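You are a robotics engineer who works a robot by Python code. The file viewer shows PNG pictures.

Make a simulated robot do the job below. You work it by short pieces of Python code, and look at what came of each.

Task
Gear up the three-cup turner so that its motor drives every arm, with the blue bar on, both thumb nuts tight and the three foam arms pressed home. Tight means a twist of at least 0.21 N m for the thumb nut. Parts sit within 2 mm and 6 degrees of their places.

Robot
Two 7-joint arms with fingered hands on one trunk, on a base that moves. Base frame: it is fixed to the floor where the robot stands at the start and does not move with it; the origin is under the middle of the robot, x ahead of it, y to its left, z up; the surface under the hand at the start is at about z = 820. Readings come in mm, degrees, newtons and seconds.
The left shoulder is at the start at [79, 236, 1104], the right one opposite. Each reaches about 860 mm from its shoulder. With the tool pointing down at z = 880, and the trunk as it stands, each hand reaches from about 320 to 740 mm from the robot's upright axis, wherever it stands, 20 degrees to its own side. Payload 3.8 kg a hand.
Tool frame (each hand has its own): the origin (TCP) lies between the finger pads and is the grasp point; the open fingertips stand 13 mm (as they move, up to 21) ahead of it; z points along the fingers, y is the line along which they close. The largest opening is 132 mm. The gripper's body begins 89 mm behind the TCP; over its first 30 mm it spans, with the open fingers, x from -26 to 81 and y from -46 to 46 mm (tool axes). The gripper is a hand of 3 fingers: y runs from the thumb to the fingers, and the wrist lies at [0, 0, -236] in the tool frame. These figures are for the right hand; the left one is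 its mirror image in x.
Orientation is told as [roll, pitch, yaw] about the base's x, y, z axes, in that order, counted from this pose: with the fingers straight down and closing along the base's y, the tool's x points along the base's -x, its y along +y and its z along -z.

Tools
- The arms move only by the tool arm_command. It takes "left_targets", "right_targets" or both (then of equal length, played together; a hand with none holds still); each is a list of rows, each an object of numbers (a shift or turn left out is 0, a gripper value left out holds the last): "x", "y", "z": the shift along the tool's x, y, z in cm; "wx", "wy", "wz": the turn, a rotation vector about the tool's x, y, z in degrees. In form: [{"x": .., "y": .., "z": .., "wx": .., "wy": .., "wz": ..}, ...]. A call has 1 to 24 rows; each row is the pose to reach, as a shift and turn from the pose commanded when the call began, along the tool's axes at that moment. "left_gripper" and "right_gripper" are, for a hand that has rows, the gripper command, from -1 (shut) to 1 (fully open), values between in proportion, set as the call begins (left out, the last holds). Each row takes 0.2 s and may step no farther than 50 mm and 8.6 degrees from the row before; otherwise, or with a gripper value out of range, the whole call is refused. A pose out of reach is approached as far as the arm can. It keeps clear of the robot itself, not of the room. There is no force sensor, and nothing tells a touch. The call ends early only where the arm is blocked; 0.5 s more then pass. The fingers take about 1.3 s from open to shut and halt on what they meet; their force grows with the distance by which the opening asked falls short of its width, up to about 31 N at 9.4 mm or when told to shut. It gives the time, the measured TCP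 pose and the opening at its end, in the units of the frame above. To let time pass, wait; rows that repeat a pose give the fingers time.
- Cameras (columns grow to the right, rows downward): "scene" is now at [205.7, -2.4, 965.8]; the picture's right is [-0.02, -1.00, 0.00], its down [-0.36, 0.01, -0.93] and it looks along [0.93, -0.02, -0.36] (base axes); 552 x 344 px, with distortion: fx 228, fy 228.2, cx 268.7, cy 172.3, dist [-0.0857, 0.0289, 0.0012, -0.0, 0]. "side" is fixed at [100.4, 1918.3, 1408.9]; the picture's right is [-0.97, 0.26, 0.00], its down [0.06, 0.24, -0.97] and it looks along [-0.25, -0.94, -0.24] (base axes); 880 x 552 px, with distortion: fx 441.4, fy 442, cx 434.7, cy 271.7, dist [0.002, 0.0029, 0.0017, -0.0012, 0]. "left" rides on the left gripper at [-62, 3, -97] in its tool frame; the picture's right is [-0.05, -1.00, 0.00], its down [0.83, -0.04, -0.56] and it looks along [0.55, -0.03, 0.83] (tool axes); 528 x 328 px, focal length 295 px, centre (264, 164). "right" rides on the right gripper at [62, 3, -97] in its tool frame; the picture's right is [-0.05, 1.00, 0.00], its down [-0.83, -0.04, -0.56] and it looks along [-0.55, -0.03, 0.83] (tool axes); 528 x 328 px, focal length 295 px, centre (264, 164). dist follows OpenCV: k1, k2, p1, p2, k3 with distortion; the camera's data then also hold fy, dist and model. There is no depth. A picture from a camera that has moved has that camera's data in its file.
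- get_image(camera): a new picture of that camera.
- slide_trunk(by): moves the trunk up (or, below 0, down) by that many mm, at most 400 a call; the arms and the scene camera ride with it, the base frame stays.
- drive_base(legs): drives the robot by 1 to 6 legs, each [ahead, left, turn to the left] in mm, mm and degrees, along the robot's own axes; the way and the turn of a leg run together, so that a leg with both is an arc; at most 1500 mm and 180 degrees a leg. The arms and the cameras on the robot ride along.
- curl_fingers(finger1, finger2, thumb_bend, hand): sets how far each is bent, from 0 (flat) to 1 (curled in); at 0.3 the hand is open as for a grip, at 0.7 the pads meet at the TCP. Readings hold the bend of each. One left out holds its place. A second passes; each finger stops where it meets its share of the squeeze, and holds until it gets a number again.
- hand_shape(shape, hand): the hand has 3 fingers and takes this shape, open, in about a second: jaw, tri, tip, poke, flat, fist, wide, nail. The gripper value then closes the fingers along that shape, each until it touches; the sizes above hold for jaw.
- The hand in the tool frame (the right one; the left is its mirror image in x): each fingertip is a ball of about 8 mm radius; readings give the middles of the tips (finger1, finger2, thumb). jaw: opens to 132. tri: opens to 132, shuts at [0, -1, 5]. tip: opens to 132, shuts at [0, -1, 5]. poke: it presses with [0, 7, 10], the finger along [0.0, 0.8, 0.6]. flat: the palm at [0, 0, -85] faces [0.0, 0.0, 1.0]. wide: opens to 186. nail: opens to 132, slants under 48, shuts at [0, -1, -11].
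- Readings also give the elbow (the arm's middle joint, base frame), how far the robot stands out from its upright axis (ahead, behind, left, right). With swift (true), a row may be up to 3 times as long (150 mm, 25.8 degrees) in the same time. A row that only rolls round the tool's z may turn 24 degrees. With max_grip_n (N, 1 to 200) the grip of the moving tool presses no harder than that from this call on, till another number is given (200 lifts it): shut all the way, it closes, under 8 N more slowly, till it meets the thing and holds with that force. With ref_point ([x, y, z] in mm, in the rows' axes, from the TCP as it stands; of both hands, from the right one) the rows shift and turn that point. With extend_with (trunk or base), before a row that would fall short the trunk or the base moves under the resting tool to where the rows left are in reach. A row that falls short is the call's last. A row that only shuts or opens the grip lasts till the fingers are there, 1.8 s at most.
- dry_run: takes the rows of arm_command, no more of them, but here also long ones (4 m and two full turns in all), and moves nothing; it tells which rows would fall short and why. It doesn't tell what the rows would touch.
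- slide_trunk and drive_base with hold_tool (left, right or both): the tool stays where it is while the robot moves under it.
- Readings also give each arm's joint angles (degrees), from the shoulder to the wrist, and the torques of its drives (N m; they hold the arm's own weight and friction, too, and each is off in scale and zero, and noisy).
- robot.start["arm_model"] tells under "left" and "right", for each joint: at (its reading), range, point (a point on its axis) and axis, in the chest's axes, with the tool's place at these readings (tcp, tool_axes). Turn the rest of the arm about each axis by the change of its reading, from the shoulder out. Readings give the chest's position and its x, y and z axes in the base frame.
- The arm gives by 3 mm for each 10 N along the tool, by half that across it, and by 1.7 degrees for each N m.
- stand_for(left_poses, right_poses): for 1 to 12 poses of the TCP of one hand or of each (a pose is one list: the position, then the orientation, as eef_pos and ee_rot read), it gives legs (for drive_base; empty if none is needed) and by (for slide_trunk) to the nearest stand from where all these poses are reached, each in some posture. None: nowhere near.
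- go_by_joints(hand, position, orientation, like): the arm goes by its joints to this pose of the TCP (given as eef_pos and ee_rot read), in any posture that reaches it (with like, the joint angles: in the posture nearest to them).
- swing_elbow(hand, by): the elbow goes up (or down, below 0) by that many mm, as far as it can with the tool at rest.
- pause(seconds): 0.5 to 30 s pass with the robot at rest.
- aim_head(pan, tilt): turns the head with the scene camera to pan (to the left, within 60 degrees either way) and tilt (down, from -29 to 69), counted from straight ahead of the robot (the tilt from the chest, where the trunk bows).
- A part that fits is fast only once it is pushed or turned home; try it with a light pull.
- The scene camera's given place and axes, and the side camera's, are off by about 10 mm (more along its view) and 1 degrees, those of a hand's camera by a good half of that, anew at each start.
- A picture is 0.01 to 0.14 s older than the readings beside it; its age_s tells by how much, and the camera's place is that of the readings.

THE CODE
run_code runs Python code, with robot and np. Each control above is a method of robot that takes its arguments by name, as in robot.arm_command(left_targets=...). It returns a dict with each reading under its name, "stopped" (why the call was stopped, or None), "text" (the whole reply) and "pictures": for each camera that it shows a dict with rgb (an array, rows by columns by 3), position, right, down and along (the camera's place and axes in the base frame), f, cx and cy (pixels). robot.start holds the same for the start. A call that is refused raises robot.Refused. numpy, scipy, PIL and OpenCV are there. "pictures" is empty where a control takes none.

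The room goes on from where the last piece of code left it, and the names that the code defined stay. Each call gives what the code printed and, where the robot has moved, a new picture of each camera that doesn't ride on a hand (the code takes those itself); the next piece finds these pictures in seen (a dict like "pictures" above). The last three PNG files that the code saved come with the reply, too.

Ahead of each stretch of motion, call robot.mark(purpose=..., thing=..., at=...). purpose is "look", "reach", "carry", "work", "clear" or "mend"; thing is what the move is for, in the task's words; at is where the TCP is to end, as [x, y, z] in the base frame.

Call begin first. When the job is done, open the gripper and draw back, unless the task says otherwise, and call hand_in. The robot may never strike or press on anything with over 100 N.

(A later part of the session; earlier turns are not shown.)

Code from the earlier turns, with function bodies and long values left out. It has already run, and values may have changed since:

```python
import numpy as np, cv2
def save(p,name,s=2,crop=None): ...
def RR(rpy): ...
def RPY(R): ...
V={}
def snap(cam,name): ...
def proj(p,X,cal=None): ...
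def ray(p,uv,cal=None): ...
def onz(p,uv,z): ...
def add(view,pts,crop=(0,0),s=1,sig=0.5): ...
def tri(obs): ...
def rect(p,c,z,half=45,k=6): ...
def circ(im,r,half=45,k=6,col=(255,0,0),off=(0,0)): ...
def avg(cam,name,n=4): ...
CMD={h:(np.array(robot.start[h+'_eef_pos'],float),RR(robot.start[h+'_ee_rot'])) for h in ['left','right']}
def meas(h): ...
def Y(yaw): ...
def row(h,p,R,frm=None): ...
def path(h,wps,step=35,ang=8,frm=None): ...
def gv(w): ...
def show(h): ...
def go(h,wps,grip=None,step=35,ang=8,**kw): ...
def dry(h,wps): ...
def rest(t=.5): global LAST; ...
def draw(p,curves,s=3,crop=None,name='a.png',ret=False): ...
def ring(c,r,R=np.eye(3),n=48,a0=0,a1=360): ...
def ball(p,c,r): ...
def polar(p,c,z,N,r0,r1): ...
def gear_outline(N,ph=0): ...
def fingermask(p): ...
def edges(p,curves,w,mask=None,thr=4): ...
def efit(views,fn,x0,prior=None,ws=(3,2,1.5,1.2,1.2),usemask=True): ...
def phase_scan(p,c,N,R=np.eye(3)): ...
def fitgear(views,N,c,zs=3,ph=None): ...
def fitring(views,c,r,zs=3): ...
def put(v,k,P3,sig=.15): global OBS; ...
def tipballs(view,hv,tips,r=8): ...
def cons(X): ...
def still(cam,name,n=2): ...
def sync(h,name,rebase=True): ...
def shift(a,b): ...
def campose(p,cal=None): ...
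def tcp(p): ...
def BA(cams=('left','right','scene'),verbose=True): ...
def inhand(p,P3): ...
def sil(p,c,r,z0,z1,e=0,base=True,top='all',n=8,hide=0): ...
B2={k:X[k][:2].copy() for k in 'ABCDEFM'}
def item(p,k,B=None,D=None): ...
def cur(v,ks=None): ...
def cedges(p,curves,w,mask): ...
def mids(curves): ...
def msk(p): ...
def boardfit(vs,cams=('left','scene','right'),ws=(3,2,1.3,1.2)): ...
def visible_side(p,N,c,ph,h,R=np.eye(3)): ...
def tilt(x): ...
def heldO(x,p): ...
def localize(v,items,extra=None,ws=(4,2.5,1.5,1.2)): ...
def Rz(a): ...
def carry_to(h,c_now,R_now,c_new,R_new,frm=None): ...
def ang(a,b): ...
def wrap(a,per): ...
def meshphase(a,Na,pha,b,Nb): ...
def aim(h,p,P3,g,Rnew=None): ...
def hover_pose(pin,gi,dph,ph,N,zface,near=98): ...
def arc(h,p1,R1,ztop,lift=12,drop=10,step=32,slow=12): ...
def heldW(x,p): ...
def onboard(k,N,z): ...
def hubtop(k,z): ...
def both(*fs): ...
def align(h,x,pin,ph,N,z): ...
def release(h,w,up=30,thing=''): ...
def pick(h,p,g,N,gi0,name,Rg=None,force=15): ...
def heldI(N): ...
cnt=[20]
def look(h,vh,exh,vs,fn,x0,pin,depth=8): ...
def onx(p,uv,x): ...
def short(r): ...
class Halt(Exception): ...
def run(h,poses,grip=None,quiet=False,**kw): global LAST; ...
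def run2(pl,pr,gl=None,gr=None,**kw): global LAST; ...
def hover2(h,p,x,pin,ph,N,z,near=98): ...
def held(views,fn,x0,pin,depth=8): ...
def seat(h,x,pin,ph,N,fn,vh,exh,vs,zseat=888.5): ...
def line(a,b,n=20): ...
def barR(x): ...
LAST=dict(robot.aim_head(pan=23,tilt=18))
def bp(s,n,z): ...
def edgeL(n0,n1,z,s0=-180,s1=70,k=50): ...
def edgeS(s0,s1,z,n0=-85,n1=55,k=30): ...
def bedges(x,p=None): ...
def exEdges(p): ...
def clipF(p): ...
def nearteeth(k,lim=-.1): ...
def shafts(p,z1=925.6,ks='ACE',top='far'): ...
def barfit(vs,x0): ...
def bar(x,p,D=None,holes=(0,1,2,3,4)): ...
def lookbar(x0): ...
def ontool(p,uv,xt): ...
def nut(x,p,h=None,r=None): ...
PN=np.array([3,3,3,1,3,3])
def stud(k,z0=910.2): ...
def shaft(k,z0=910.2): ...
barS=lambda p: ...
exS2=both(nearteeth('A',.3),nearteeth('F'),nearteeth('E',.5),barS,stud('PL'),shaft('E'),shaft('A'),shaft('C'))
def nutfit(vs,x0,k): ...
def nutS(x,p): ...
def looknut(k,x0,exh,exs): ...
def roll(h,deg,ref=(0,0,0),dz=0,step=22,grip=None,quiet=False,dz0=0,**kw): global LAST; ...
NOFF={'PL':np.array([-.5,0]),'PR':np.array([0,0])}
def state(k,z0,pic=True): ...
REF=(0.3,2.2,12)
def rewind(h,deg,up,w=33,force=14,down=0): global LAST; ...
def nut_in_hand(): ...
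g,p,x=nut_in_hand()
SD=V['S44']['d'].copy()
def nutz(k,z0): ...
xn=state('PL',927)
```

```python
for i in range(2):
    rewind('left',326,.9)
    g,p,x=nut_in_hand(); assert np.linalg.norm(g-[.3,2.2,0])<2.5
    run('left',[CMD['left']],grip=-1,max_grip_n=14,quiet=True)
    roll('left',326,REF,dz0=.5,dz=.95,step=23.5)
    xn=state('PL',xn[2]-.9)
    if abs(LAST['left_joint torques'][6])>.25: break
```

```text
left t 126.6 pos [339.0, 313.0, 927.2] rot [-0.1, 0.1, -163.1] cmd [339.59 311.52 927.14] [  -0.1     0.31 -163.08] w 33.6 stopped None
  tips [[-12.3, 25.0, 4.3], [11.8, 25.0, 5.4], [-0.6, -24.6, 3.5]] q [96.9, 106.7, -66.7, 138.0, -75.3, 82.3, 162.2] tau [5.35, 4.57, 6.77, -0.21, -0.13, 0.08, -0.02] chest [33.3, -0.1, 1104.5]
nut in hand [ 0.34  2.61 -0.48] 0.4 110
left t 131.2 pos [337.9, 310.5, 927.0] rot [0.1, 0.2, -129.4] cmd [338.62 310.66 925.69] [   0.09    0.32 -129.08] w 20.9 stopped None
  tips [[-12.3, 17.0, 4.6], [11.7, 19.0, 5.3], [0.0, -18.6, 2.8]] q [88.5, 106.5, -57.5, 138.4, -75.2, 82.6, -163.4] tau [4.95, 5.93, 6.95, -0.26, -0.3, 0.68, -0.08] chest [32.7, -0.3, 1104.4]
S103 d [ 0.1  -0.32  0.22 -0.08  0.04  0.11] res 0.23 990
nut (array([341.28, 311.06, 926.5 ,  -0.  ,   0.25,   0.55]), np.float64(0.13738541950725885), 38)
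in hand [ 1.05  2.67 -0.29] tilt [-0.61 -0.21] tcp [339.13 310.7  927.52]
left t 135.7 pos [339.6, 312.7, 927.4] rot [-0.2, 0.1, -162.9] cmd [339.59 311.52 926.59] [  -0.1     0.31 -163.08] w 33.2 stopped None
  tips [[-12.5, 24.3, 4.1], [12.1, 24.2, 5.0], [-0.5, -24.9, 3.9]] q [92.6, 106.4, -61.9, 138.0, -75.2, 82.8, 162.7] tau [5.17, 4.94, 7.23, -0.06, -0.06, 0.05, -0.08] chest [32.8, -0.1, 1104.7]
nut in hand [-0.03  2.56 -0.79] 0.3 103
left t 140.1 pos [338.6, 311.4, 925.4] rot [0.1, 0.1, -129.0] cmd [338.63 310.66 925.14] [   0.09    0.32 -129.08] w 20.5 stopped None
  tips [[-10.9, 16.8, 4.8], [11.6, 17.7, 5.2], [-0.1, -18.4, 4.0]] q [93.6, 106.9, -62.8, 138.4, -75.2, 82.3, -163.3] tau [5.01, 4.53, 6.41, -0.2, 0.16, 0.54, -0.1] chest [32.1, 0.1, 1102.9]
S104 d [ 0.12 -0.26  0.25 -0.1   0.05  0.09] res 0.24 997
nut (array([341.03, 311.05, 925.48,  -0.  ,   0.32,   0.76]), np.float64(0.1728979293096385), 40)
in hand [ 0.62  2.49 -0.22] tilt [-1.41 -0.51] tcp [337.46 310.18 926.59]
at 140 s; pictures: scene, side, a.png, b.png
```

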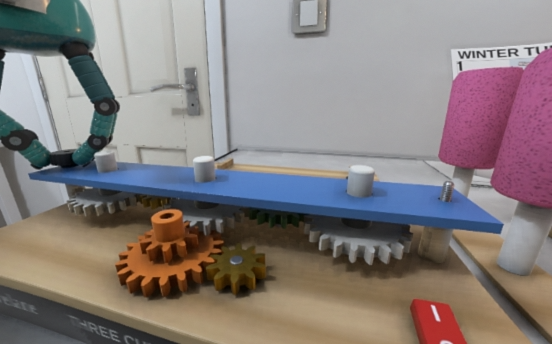

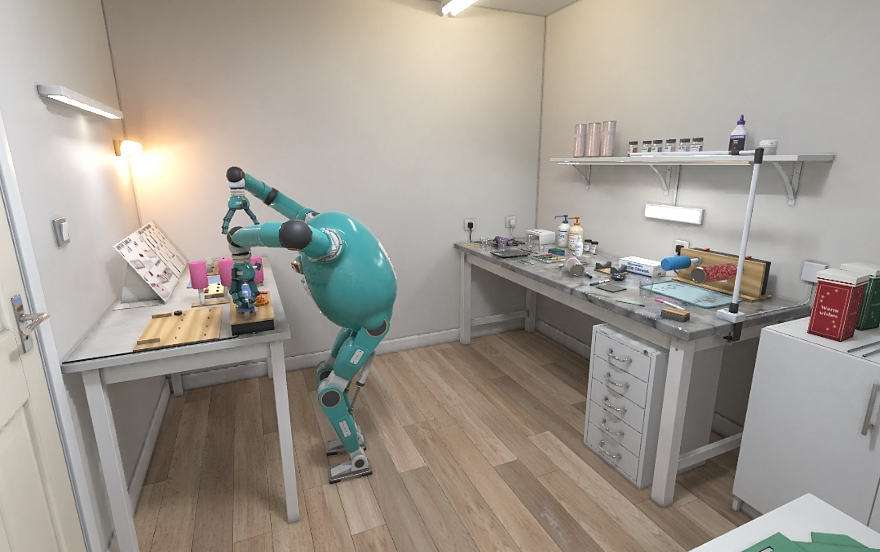

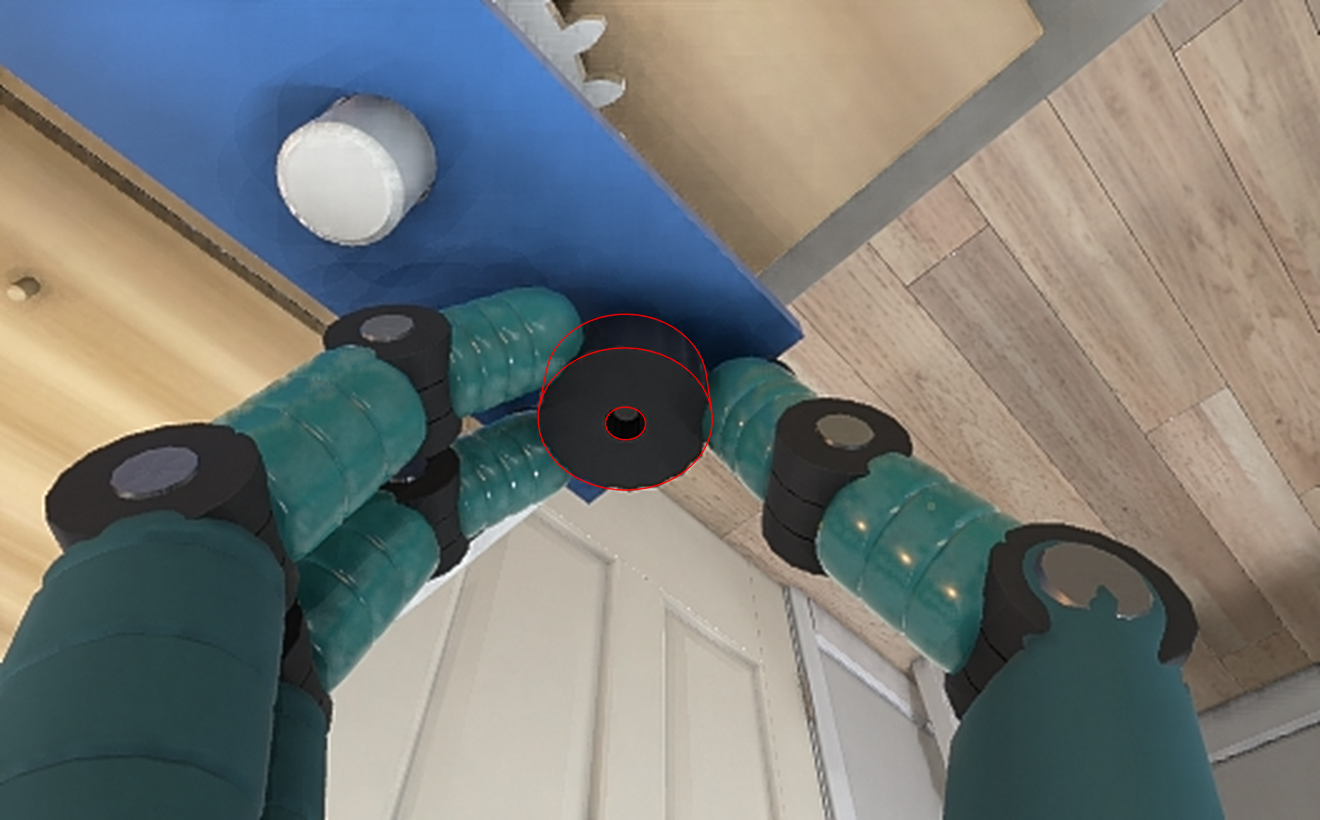

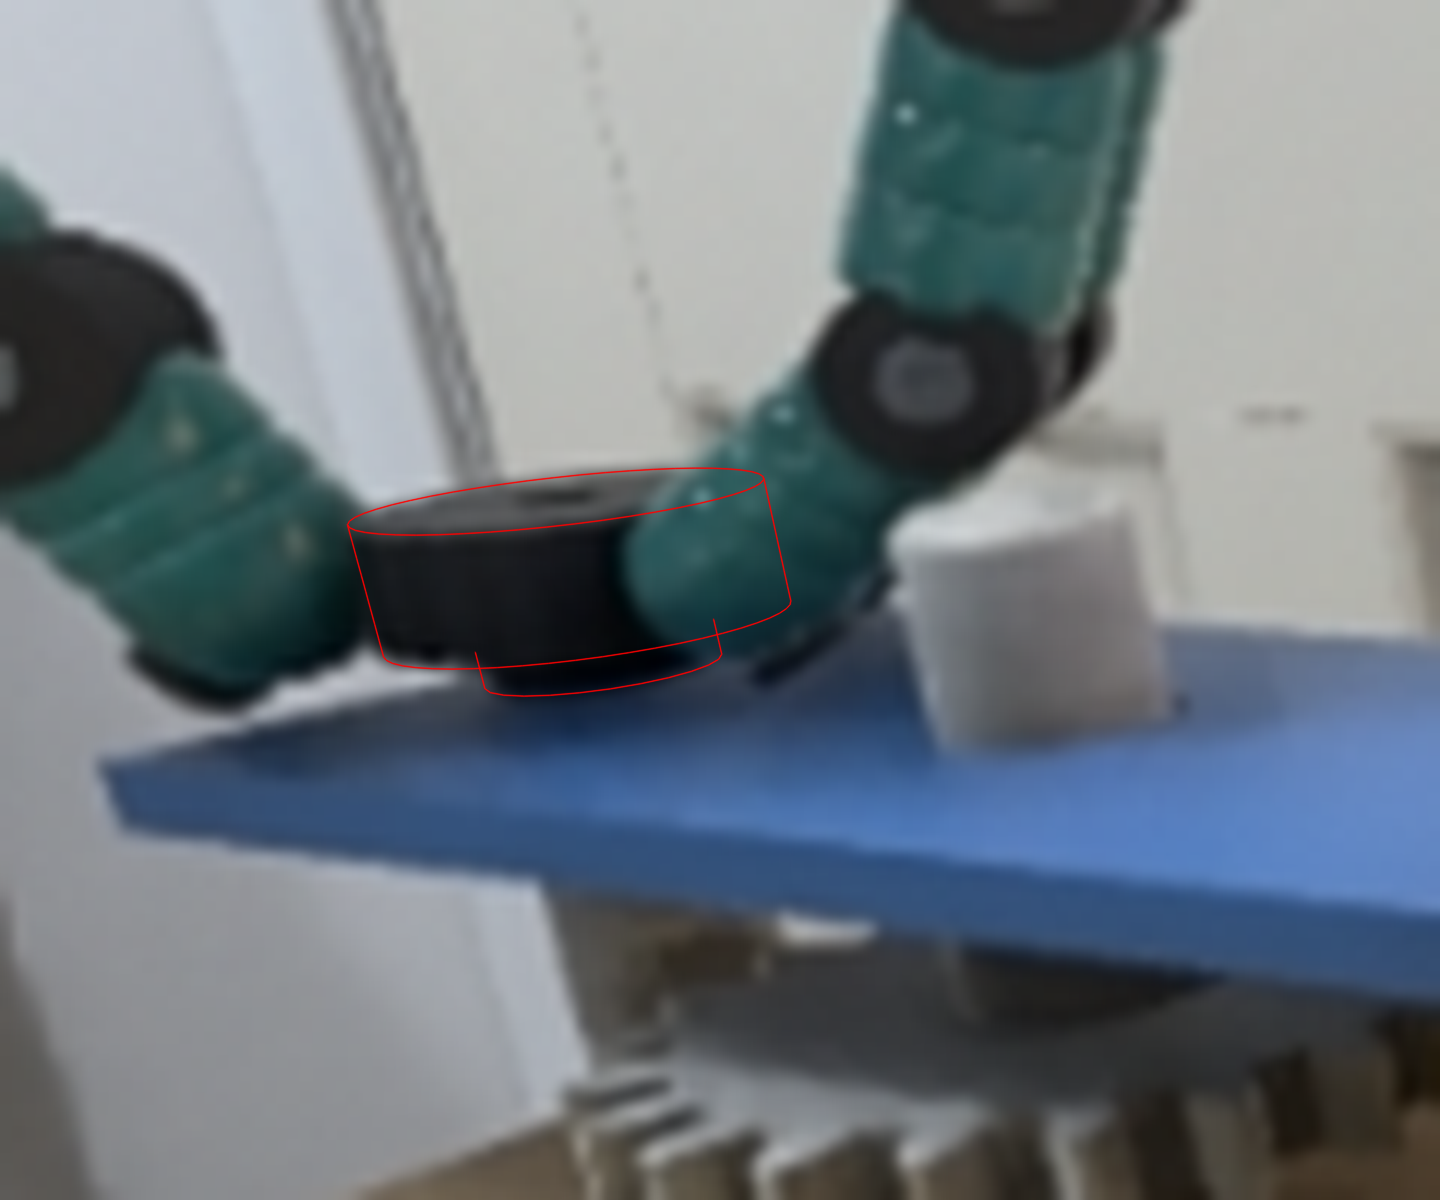

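```python
robot.mark(purpose='work',thing='thumb nut',at=[341,311,924])
rewind('left',326,.9)
g,p,x=nut_in_hand()
draw(p,nut(x,p),2.5,name='a.png')
print(CMD['left'][0],LAST['left_joint torques'],LAST['left_joint angles'])
```

```text
left t 144.8 pos [340.2, 313.1, 928.0] rot [-0.1, 0.0, -163.1] cmd [339.59 311.52 926.04] [  -0.1     0.31 -163.08] w 33.1 stopped None
  tips [[-11.8, 23.7, 5.1], [11.9, 24.4, 4.4], [0.8, -25.8, 3.3]] q [95.2, 106.4, -65.2, 137.9, -75.5, 82.3, 162.5] tau [5.86, 3.93, 7.09, -0.73, -0.01, 0.17, -0.02] chest [31.9, -0.2, 1105.4]
nut in hand [-0.03  2.69  0.73] 0.43 105
[339.59 311.52 926.04] [5.86, 3.93, 7.09, -0.73, -0.01, 0.17, -0.02] [95.2, 106.4, -65.2, 137.9, -75.5, 82.3, 162.5]
at 145 s; pictures: scene, side, a.png
```

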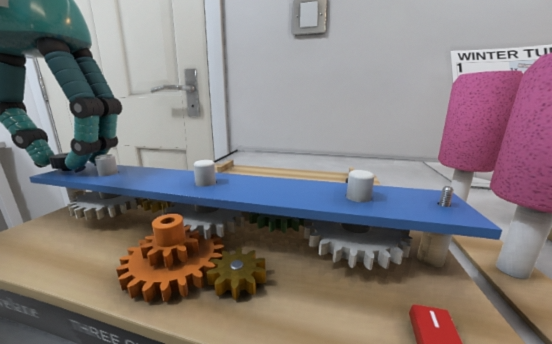

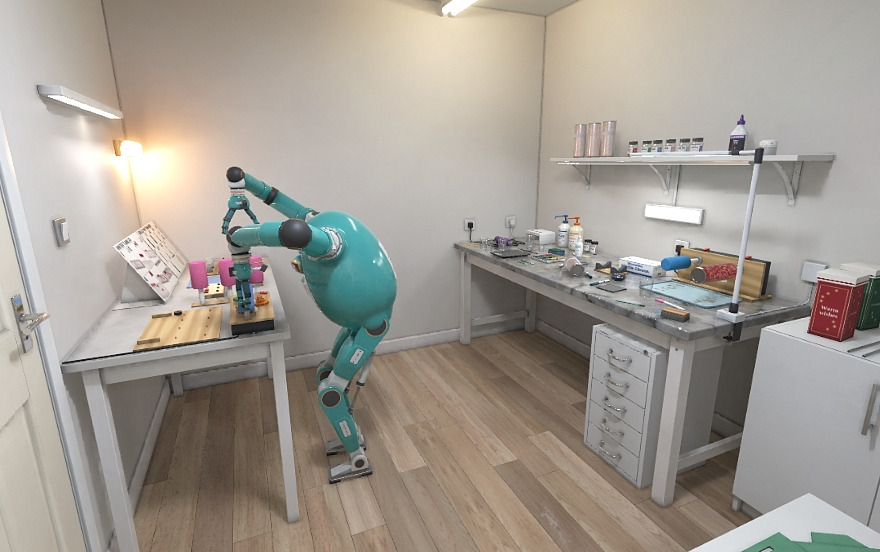

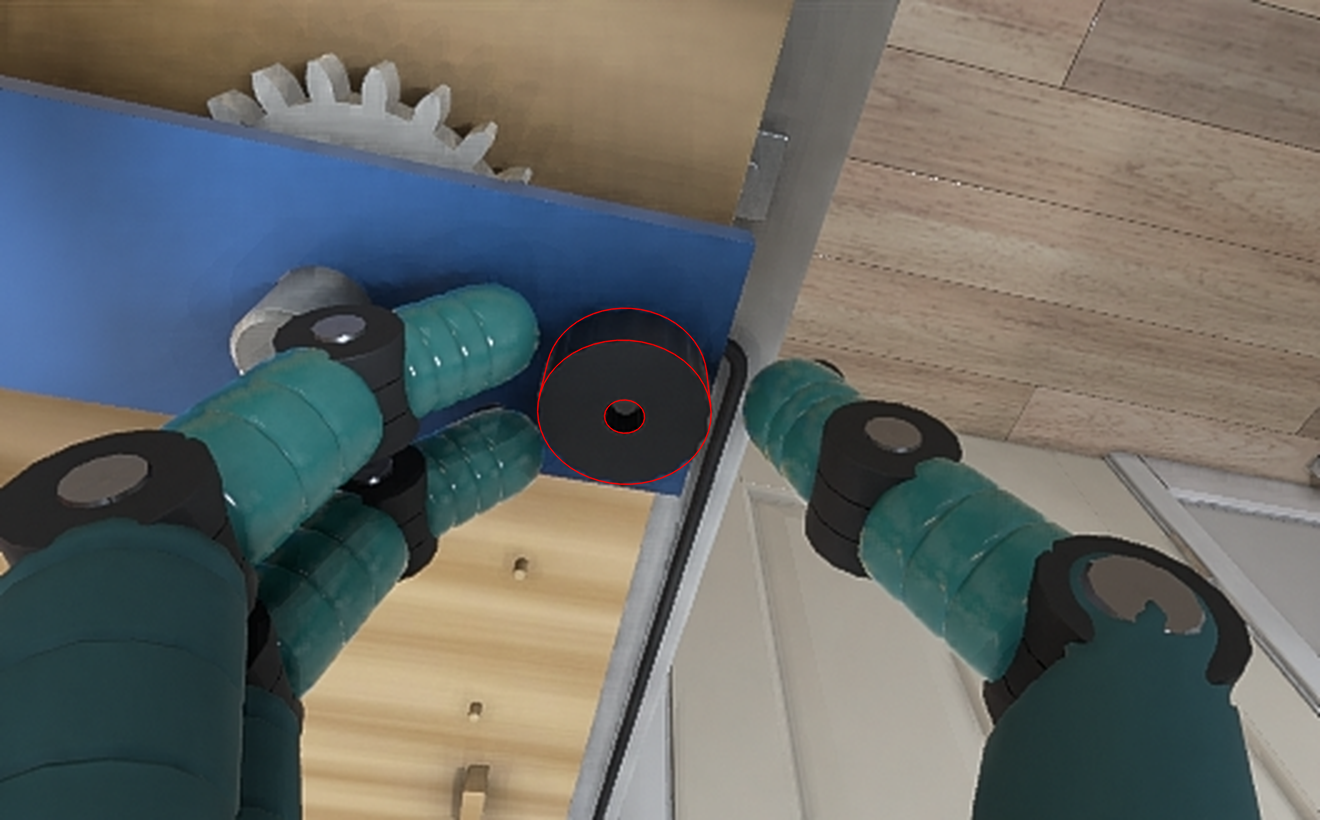

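```python
def tq(n=8):
    return LAST['left_joint torques'][6]
run('left',[CMD['left']],grip=-1,max_grip_n=16,quiet=True)
print('closed',LAST['left_width'],tq())
for i in range(3):
    roll('left',108,REF,dz=.3,step=22,quiet=True)
    print(i,LAST['left_ee_rot'],RPY(CMD['left'][1]),LAST['left_joint angles'][6],tq(),LAST['left_width'],LAST['left_fingertips'])
    if tq()<-.28: break
V['S45']['d']=SD.copy()
xn=state('PL',925)
```

```text
closed 21.6 -0.11
0 [0.2, 0.1, 88.9] [-0.26 -0.19 88.92] 54.4 -0.04 21.6 [[-12.4, 16.2, 5.1], [12.6, 17.0, 4.3], [-0.4, -17.7, 3.0]]
1 [0.0, 0.0, -19.2] [  0.27  -0.19 -19.08] -52.6 -0.08 21.7 [[-12.4, 16.2, 5.1], [12.6, 17.0, 4.3], [-0.4, -17.7, 3.0]]
2 [-0.1, -0.1, -127.1] [   0.1     0.31 -127.08] -161.2 -0.24 21.6 [[-12.4, 16.2, 5.1], [12.6, 17.0, 4.3], [-0.4, -17.7, 3.0]]
S105 d [ 0.13 -0.37  0.26 -0.07  0.05  0.11] res 0.22 1006
nut (array([341.06, 311.03, 924.8 ,   0.  ,   0.12,   0.01]), np.float64(0.12040938467442658), 44)
in hand [0.09 2.08 0.61] tilt [-0.73  0.1 ] tcp [338.45 310.9  926.22]
at 150 s; pictures: scene, side, a.png, b.png
```

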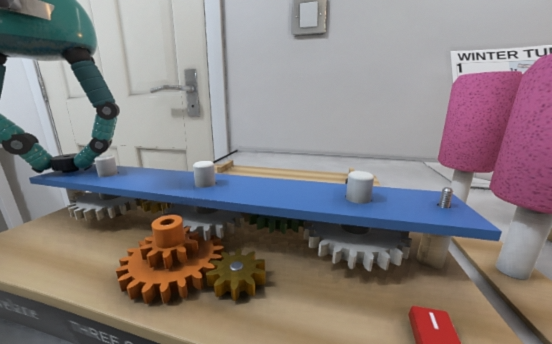

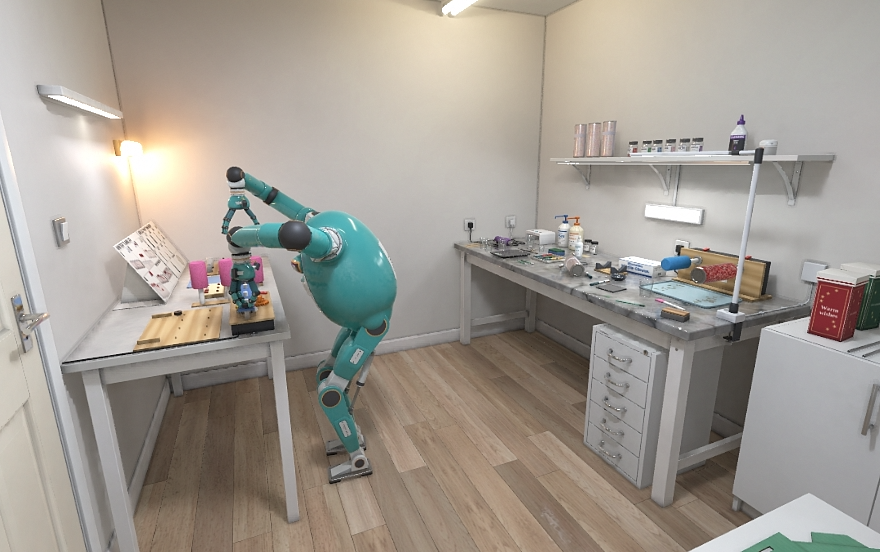

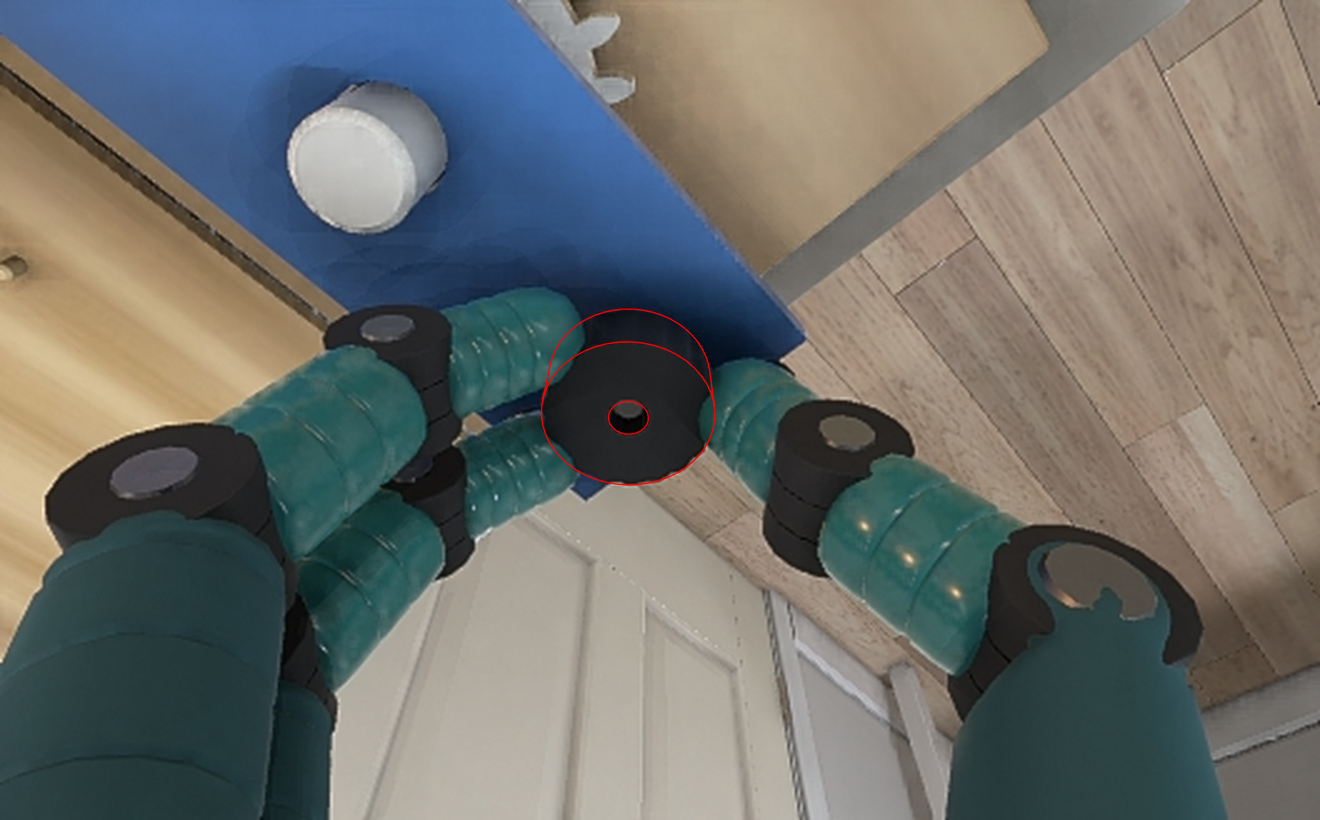

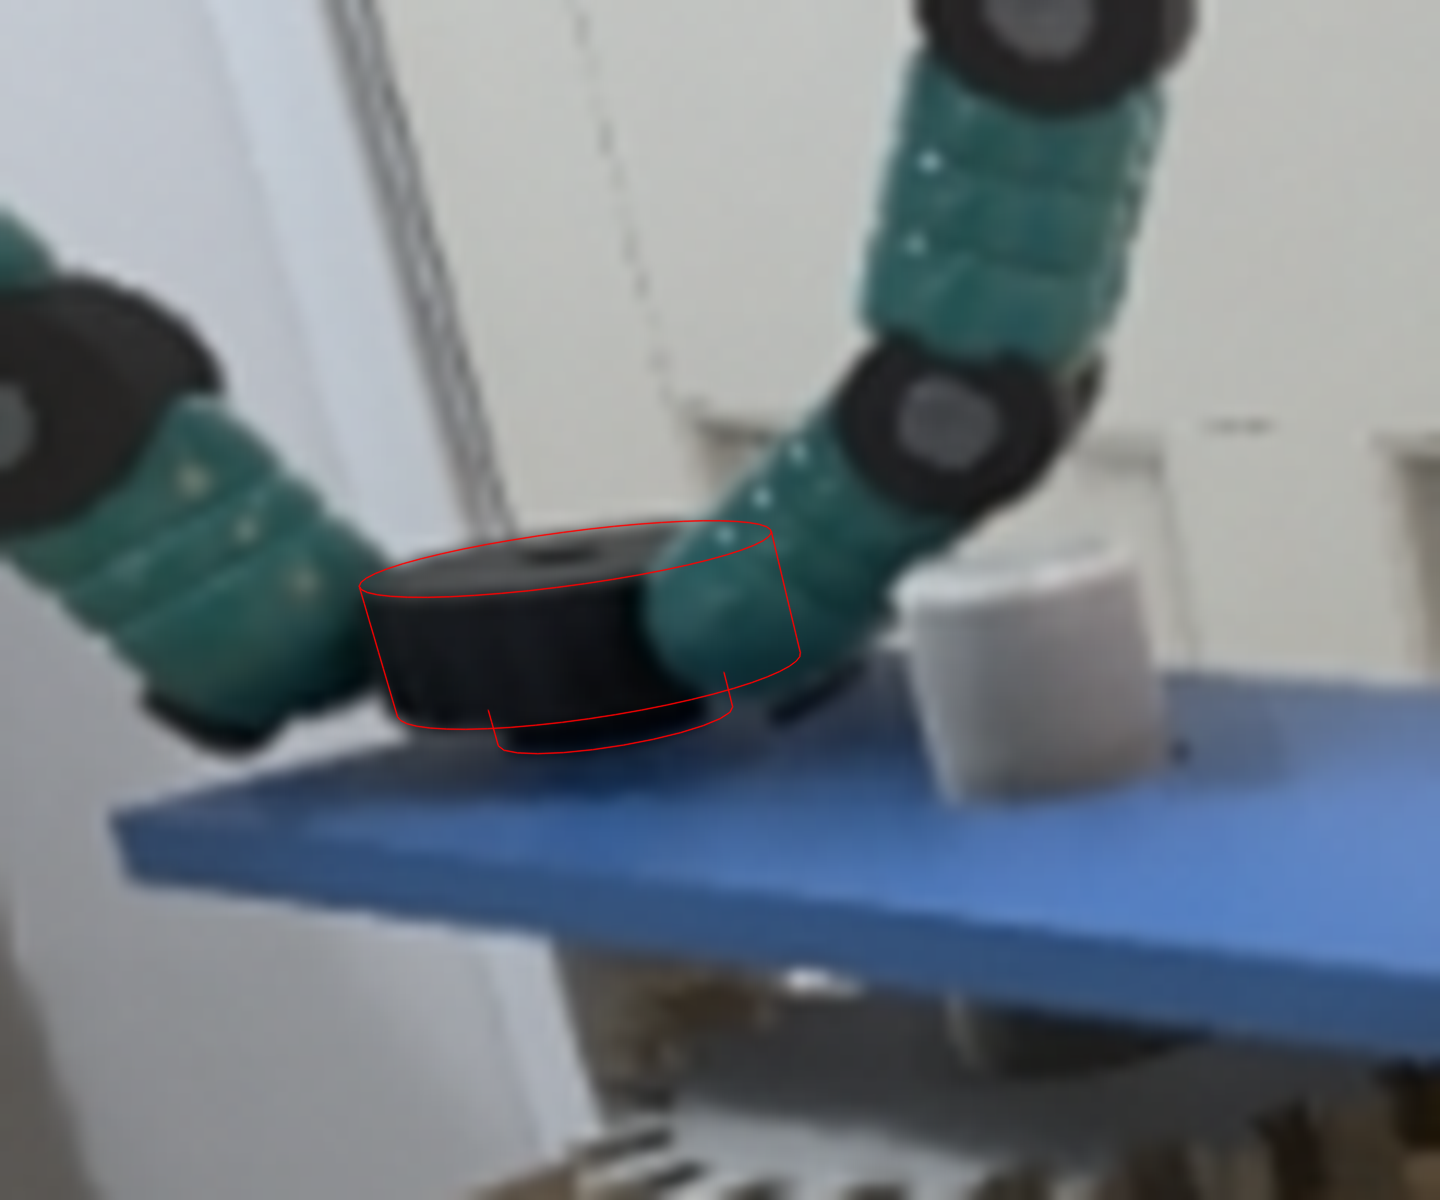

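```python
T=[]
for i in range(8):
    r=robot.get_image(camera='left')
    T.append(r.get('left_joint torques'))
print(T, r['time_s'] if 'time_s' in r else None, r.keys())
```

```text
[None, None, None, None, None, None, None, None] None dict_keys(['stopped', 'text', 'taken', 'pictures'])
at 150 s; pictures: none, as the robot has not moved
```

```python
r=robot.dry_run(left_targets=[dict(z=0)]); print(r.keys(), r['text'][:300])
for i in range(2):
    r=robot.pause(seconds=.5); print(r['left_joint torques'],r['left_joint angles'][6],r['left_ee_rot'])
```

```text
dict_keys(['stopped', 'text', 'every row is in reach', 'left fingertips at the last pose, as now bent (base frame)', 'pictures']) every row is in reach
left fingertips at the last pose, as now bent (base frame): [[345.0, 292.0, 921.0], [359.0, 311.0, 921.0], [324.0, 323.0, 923.0]]
[4.85, 6.72, 6.57, -0.1, -0.03, 0.75, -0.14] -161.1 [-0.1, -0.2, -127.0]
[4.78, 6.73, 6.39, -0.06, -0.01, 0.74, -0.14] -161.1 [-0.1, -0.2, -127.0]
at 151 s; pictures: scene, side
```

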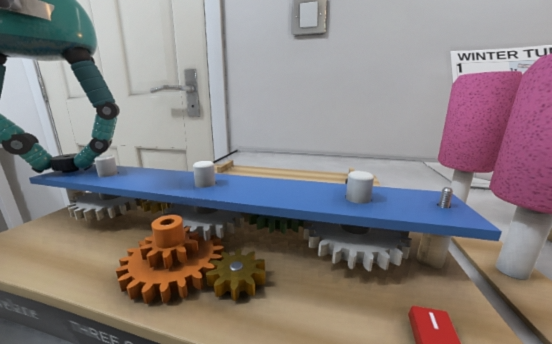

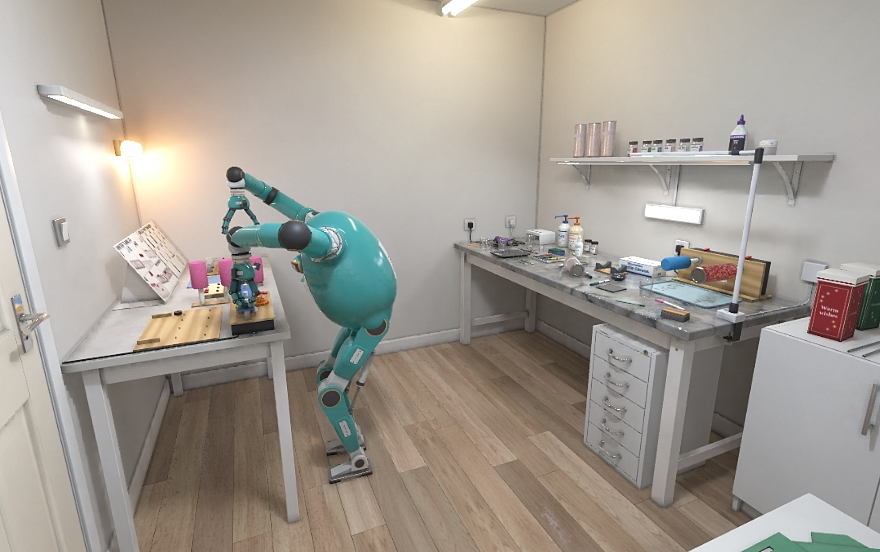

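```python
rewind('left',324,.7)
g,p,x=nut_in_hand()
print('open',tq())
run('left',[CMD['left']],grip=-1,max_grip_n=16,quiet=True)
print('closed',LAST['left_width'],tq())
for i in range(5):
    roll('left',64,REF,dz=.1,step=22,quiet=True)
    print(i,LAST['left_ee_rot'],RPY(CMD['left'][1]),LAST['left_joint angles'][6],tq(),LAST['left_width'],LAST['left_fingertips'])
    if tq()<-.3: break
xn=state('PL',925)
```

```text
left t 155.6 pos [338.0, 313.3, 926.8] rot [0.0, -0.1, -162.8] cmd [339.59 311.52 925.84] [  -0.1     0.31 -163.08] w 32.2 stopped None
  tips [[-12.4, 24.4, 4.3], [12.8, 23.8, 4.8], [0.8, -24.9, 3.8]] q [82.0, 106.1, -51.2, 137.7, -75.1, 83.0, 162.6] tau [4.68, 6.71, 7.44, -0.35, -0.07, 0.02, -0.06] chest [33.1, 0.1, 1104.8]
nut in hand [0.57 3.25 0.5 ] 0.46 106
open -0.06
closed 20.8 -0.14
0 [0.0, -0.2, 132.9] [ -0.33   0.04 132.92] 98.9 -0.25 19.1 [[-11.9, 19.3, 4.9], [12.5, 16.9, 4.4], [-0.1, -16.5, 3.9]]
1 [-0.1, 0.2, 68.9] [-0.18 -0.27 68.92] 35.8 -0.44 18.1 [[-11.4, 19.7, 6.2], [12.1, 12.4, 4.1], [-0.1, -16.5, 3.9]]
S106 d [ 0.12 -0.44  0.29 -0.06  0.04  0.14] res 0.24 1002
nut (array([339.57, 311.16, 924.81,   0.  ,   0.05,   0.33]), np.float64(0.12645631228096024), 31)
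in hand [-0.83  2.52 -2.7 ] tilt [1.74 1.47] tcp [342.7  306.4  928.56]
at 159 s; pictures: scene, side, a.png, b.png
```

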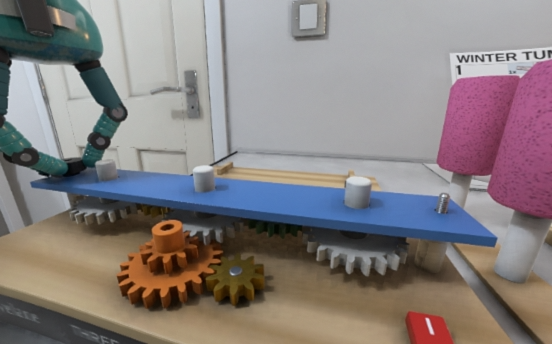

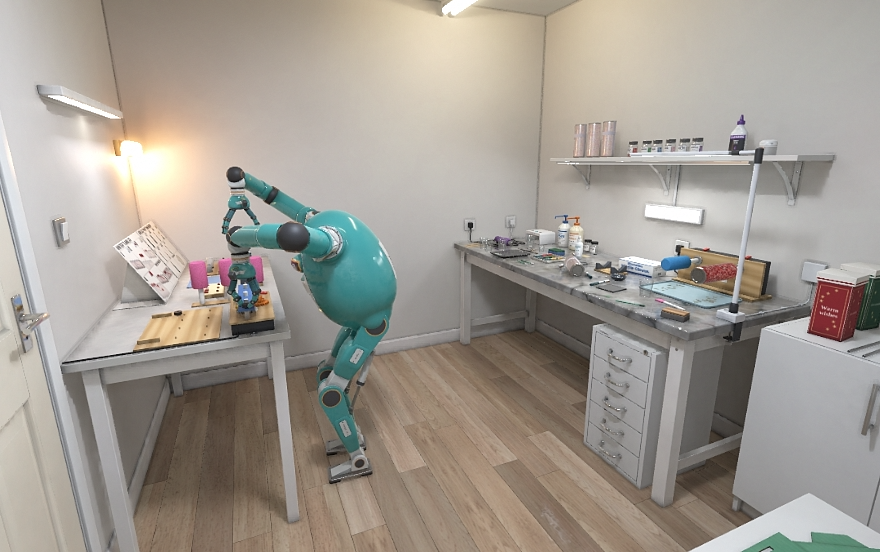

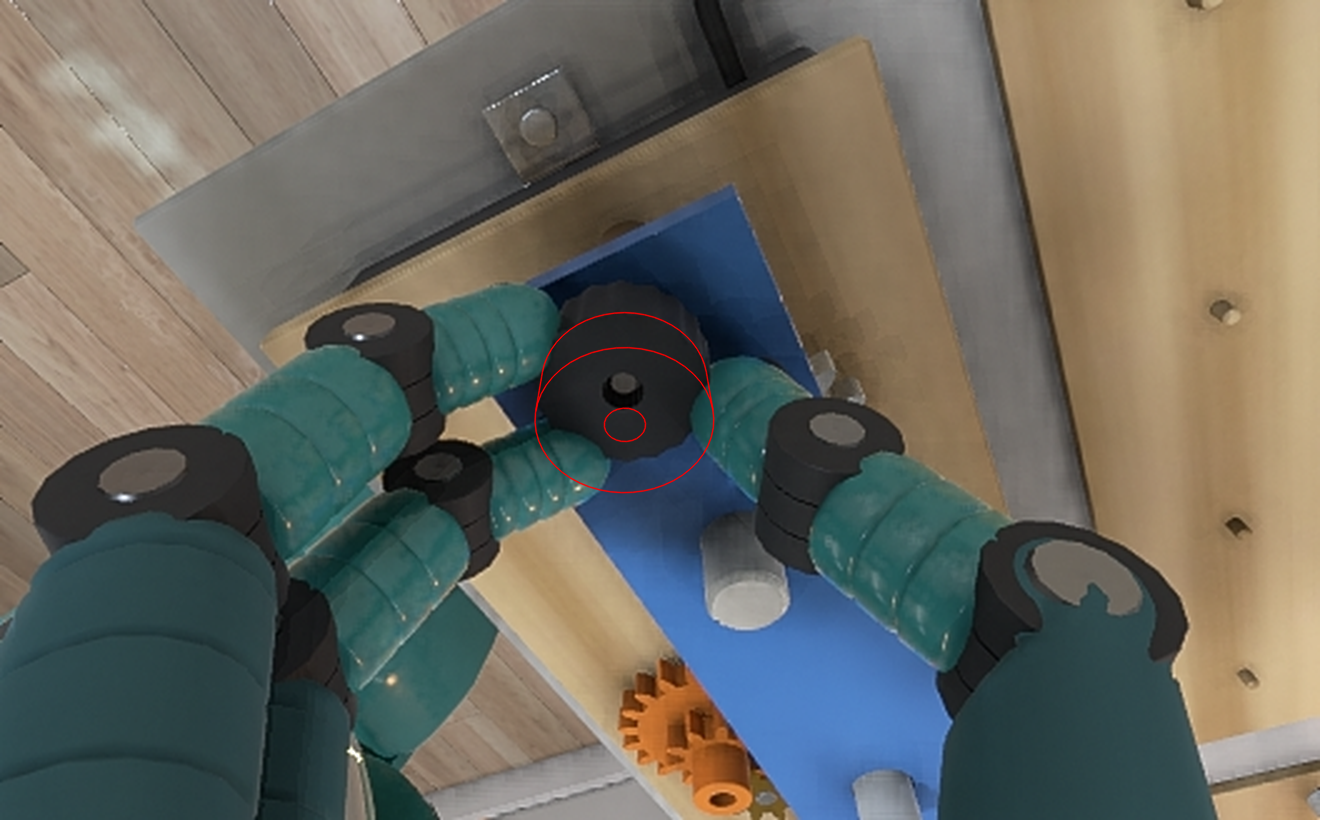

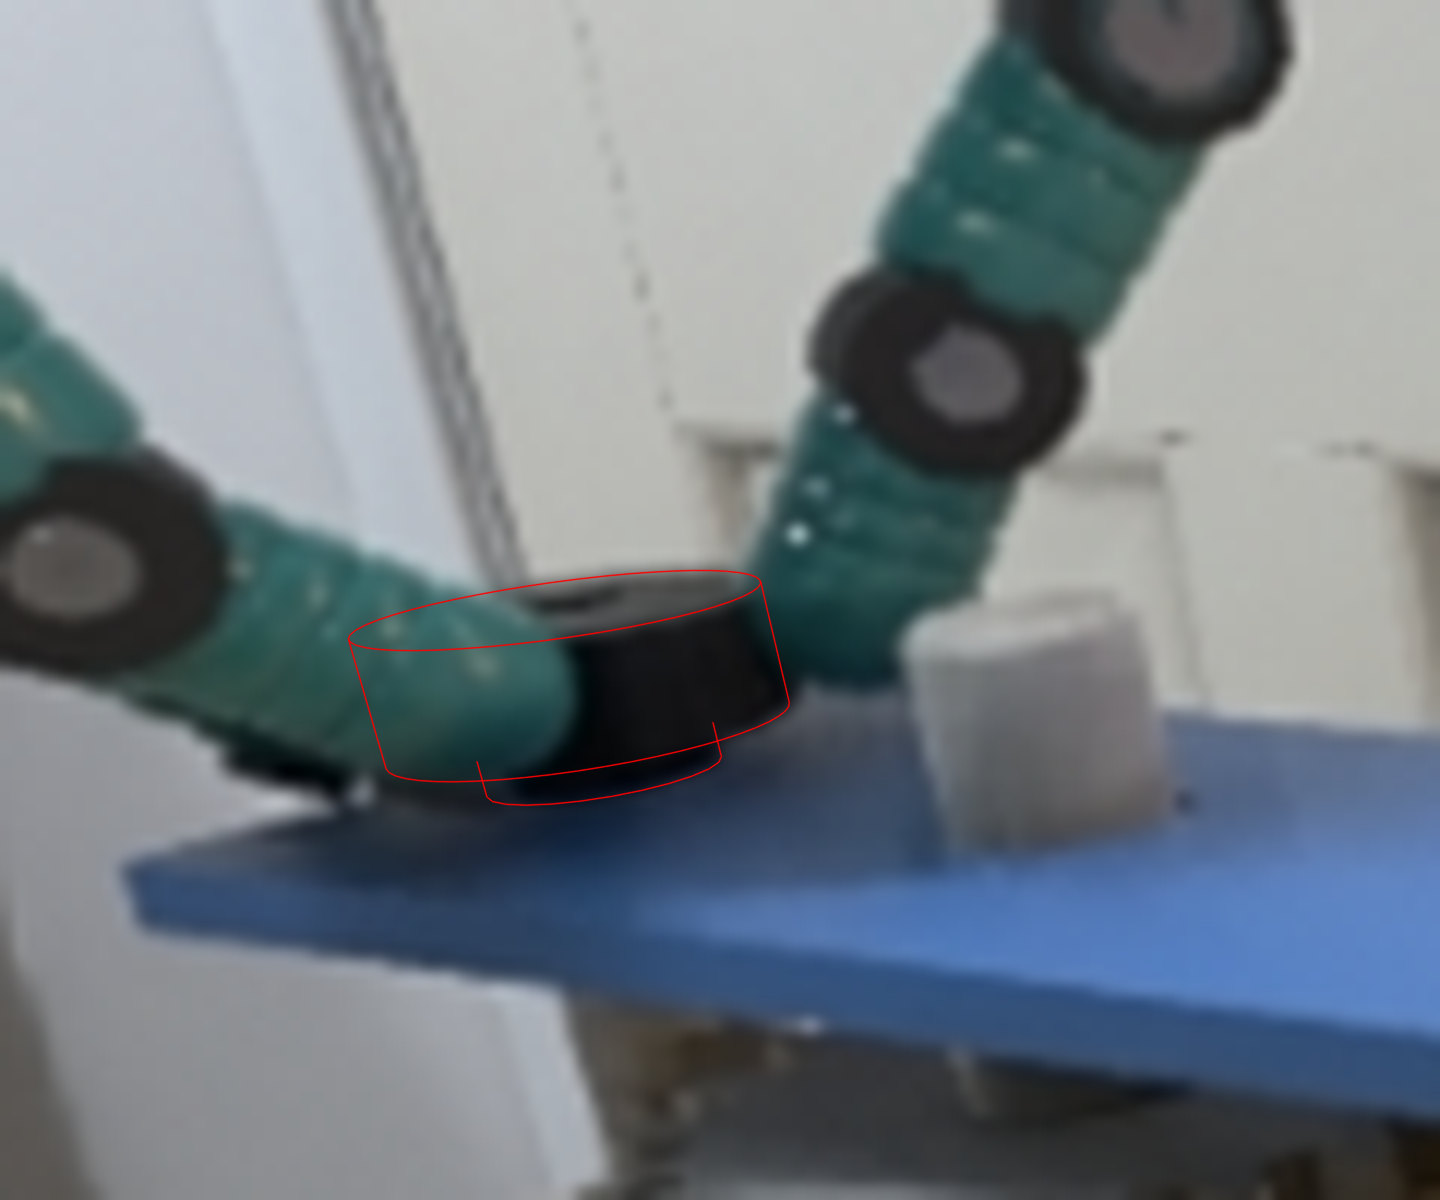

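```python
print({k:v for k,v in LAST.items() if k.startswith('left') or k.startswith('chest') or k.startswith('robot')})
print(CMD['left'][0])
r=robot.pause(seconds=.5); print(r['left_joint torques'],r['left_joint angles'],r['left_ee_rot'],r['left_eef_pos'],r['chest position'],r['robot x, y, heading'])
p=still('left','tmp'); t,R=tcp(p)
x,e,n=efit([p],nut,[*(t+R@np.array([-3,2.3,2])),0,0,0],np.array([3,3,3,1,.3,.3]),ws=(7,5,4,3,2,1.5,1.2)); print(inhand(p,x[:3]),x,e,n,t)
draw(p,nut(x,p),2.5,name='a.png')
```

```text
{'left_eef_pos': [341.5, 305.0, 927.6], 'left_ee_rot': [-0.1, 0.2, 68.9], 'left_width': 18.1, 'left_shape': 'jaw', 'left_bend': [0.62, 0.68, 0.65], 'left_fingertips': [[-11.4, 19.7, 6.2], [12.1, 12.4, 4.1], [-0.1, -16.5, 3.9]], 'left_joint angles': [79.1, 103.6, -48.5, 137.1, -76.1, 83.8, 35.8], 'left_joint torques': [5.56, 10.14, 6.75, -2.3, -2.21, 1.83, -0.44], 'left_elbow': [156.4, 540.6, 1187.7], "left joints allow a turn about the tool's z of": [200.0, -130.0], 'robot x, y, heading': [0.8, -2.5, -0.1], 'chest position': [30.2, -1.4, 1108.0], 'chest axes': [[0.922, 0.0004, -0.3871], [0.0, 1.0, 0.0011], [0.3871, -0.001, 0.922]]}
[342.68 308.99 925.65]
[5.34, 10.78, 6.68, -2.21, -2.26, 1.97, -0.38] [79.0, 103.7, -48.5, 137.1, -76.1, 83.7, 35.8] [-0.1, 0.2, 68.9] [341.4, 305.1, 927.6] [30.4, -1.4, 1108.0] [0.9, -2.5, -0.1]
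[-4.11  3.08  1.63] [341.36 311.37 927.05   0.    -0.01  -0.07] 0.2749618600659571 72 [342.74 306.43 928.7 ]
at 160 s; pictures: scene, side, a.png
```

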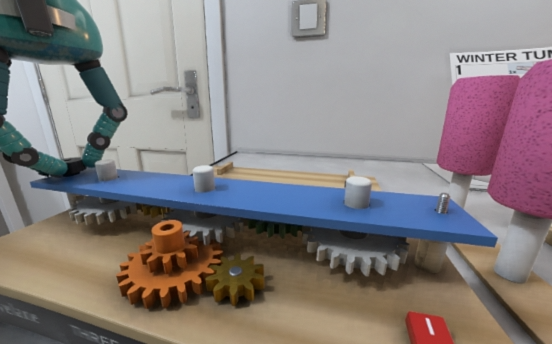

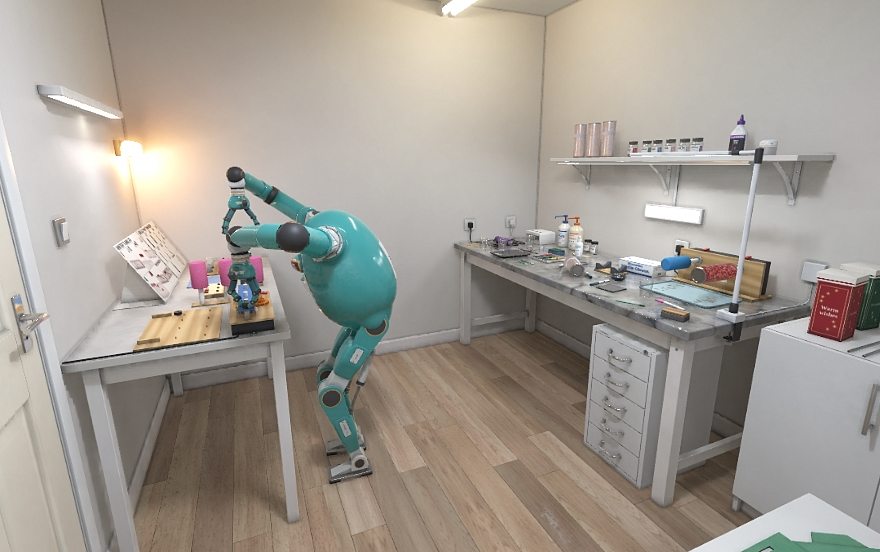

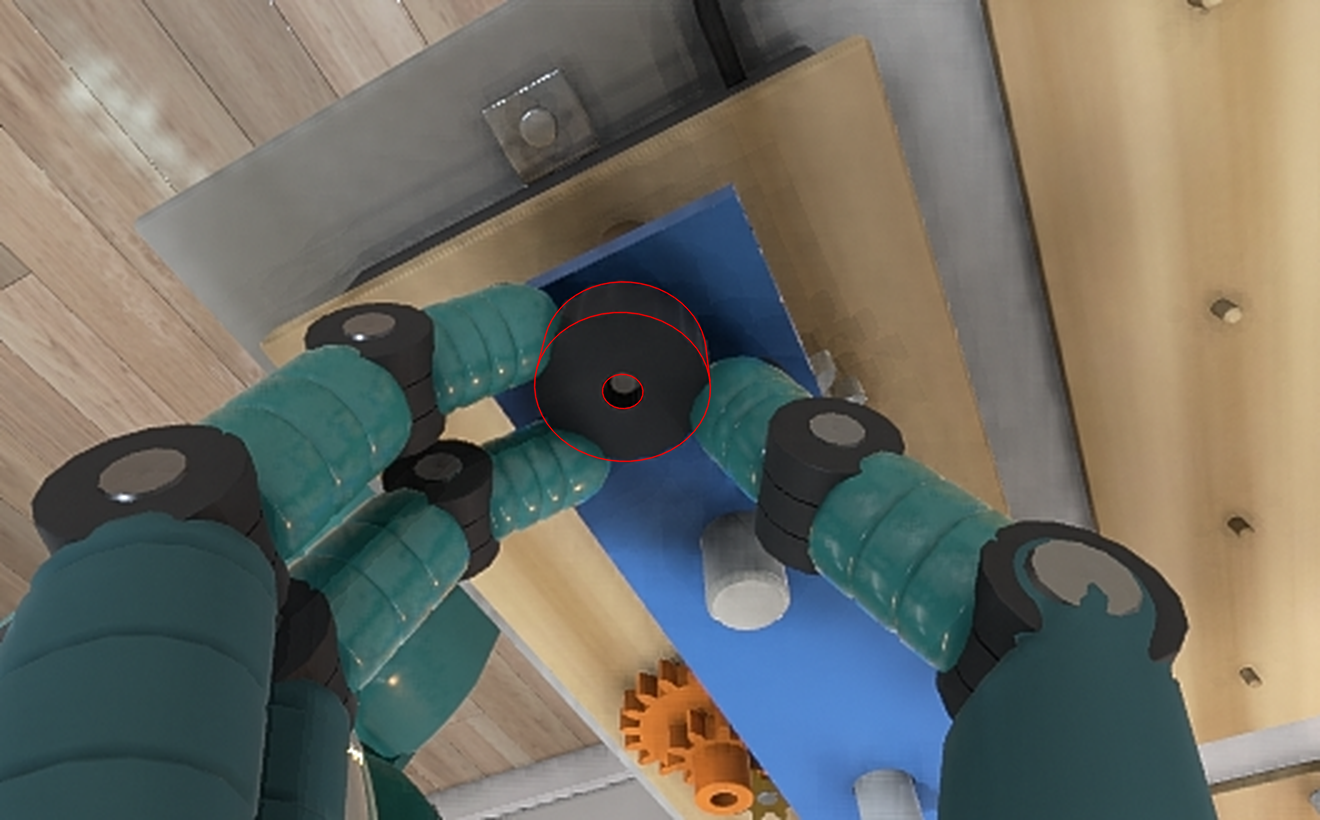

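```python
run('left',[CMD['left']],grip=gv(33),quiet=True)
print('open',LAST['left_joint torques'],LAST['left_eef_pos'],LAST['chest position'])
g,p,x=nut_in_hand()
draw(p,nut(x,p),2.5,name='a.png')
```

```text
open [5.88, 6.58, 7.41, -0.19, -0.17, 0.07, -0.05] [343.8, 310.4, 927.3] [30.3, 0.9, 1108.9]
nut in hand [0.93 2.37 1.1 ] 0.29 109
at 161 s; pictures: scene, side, a.png
```

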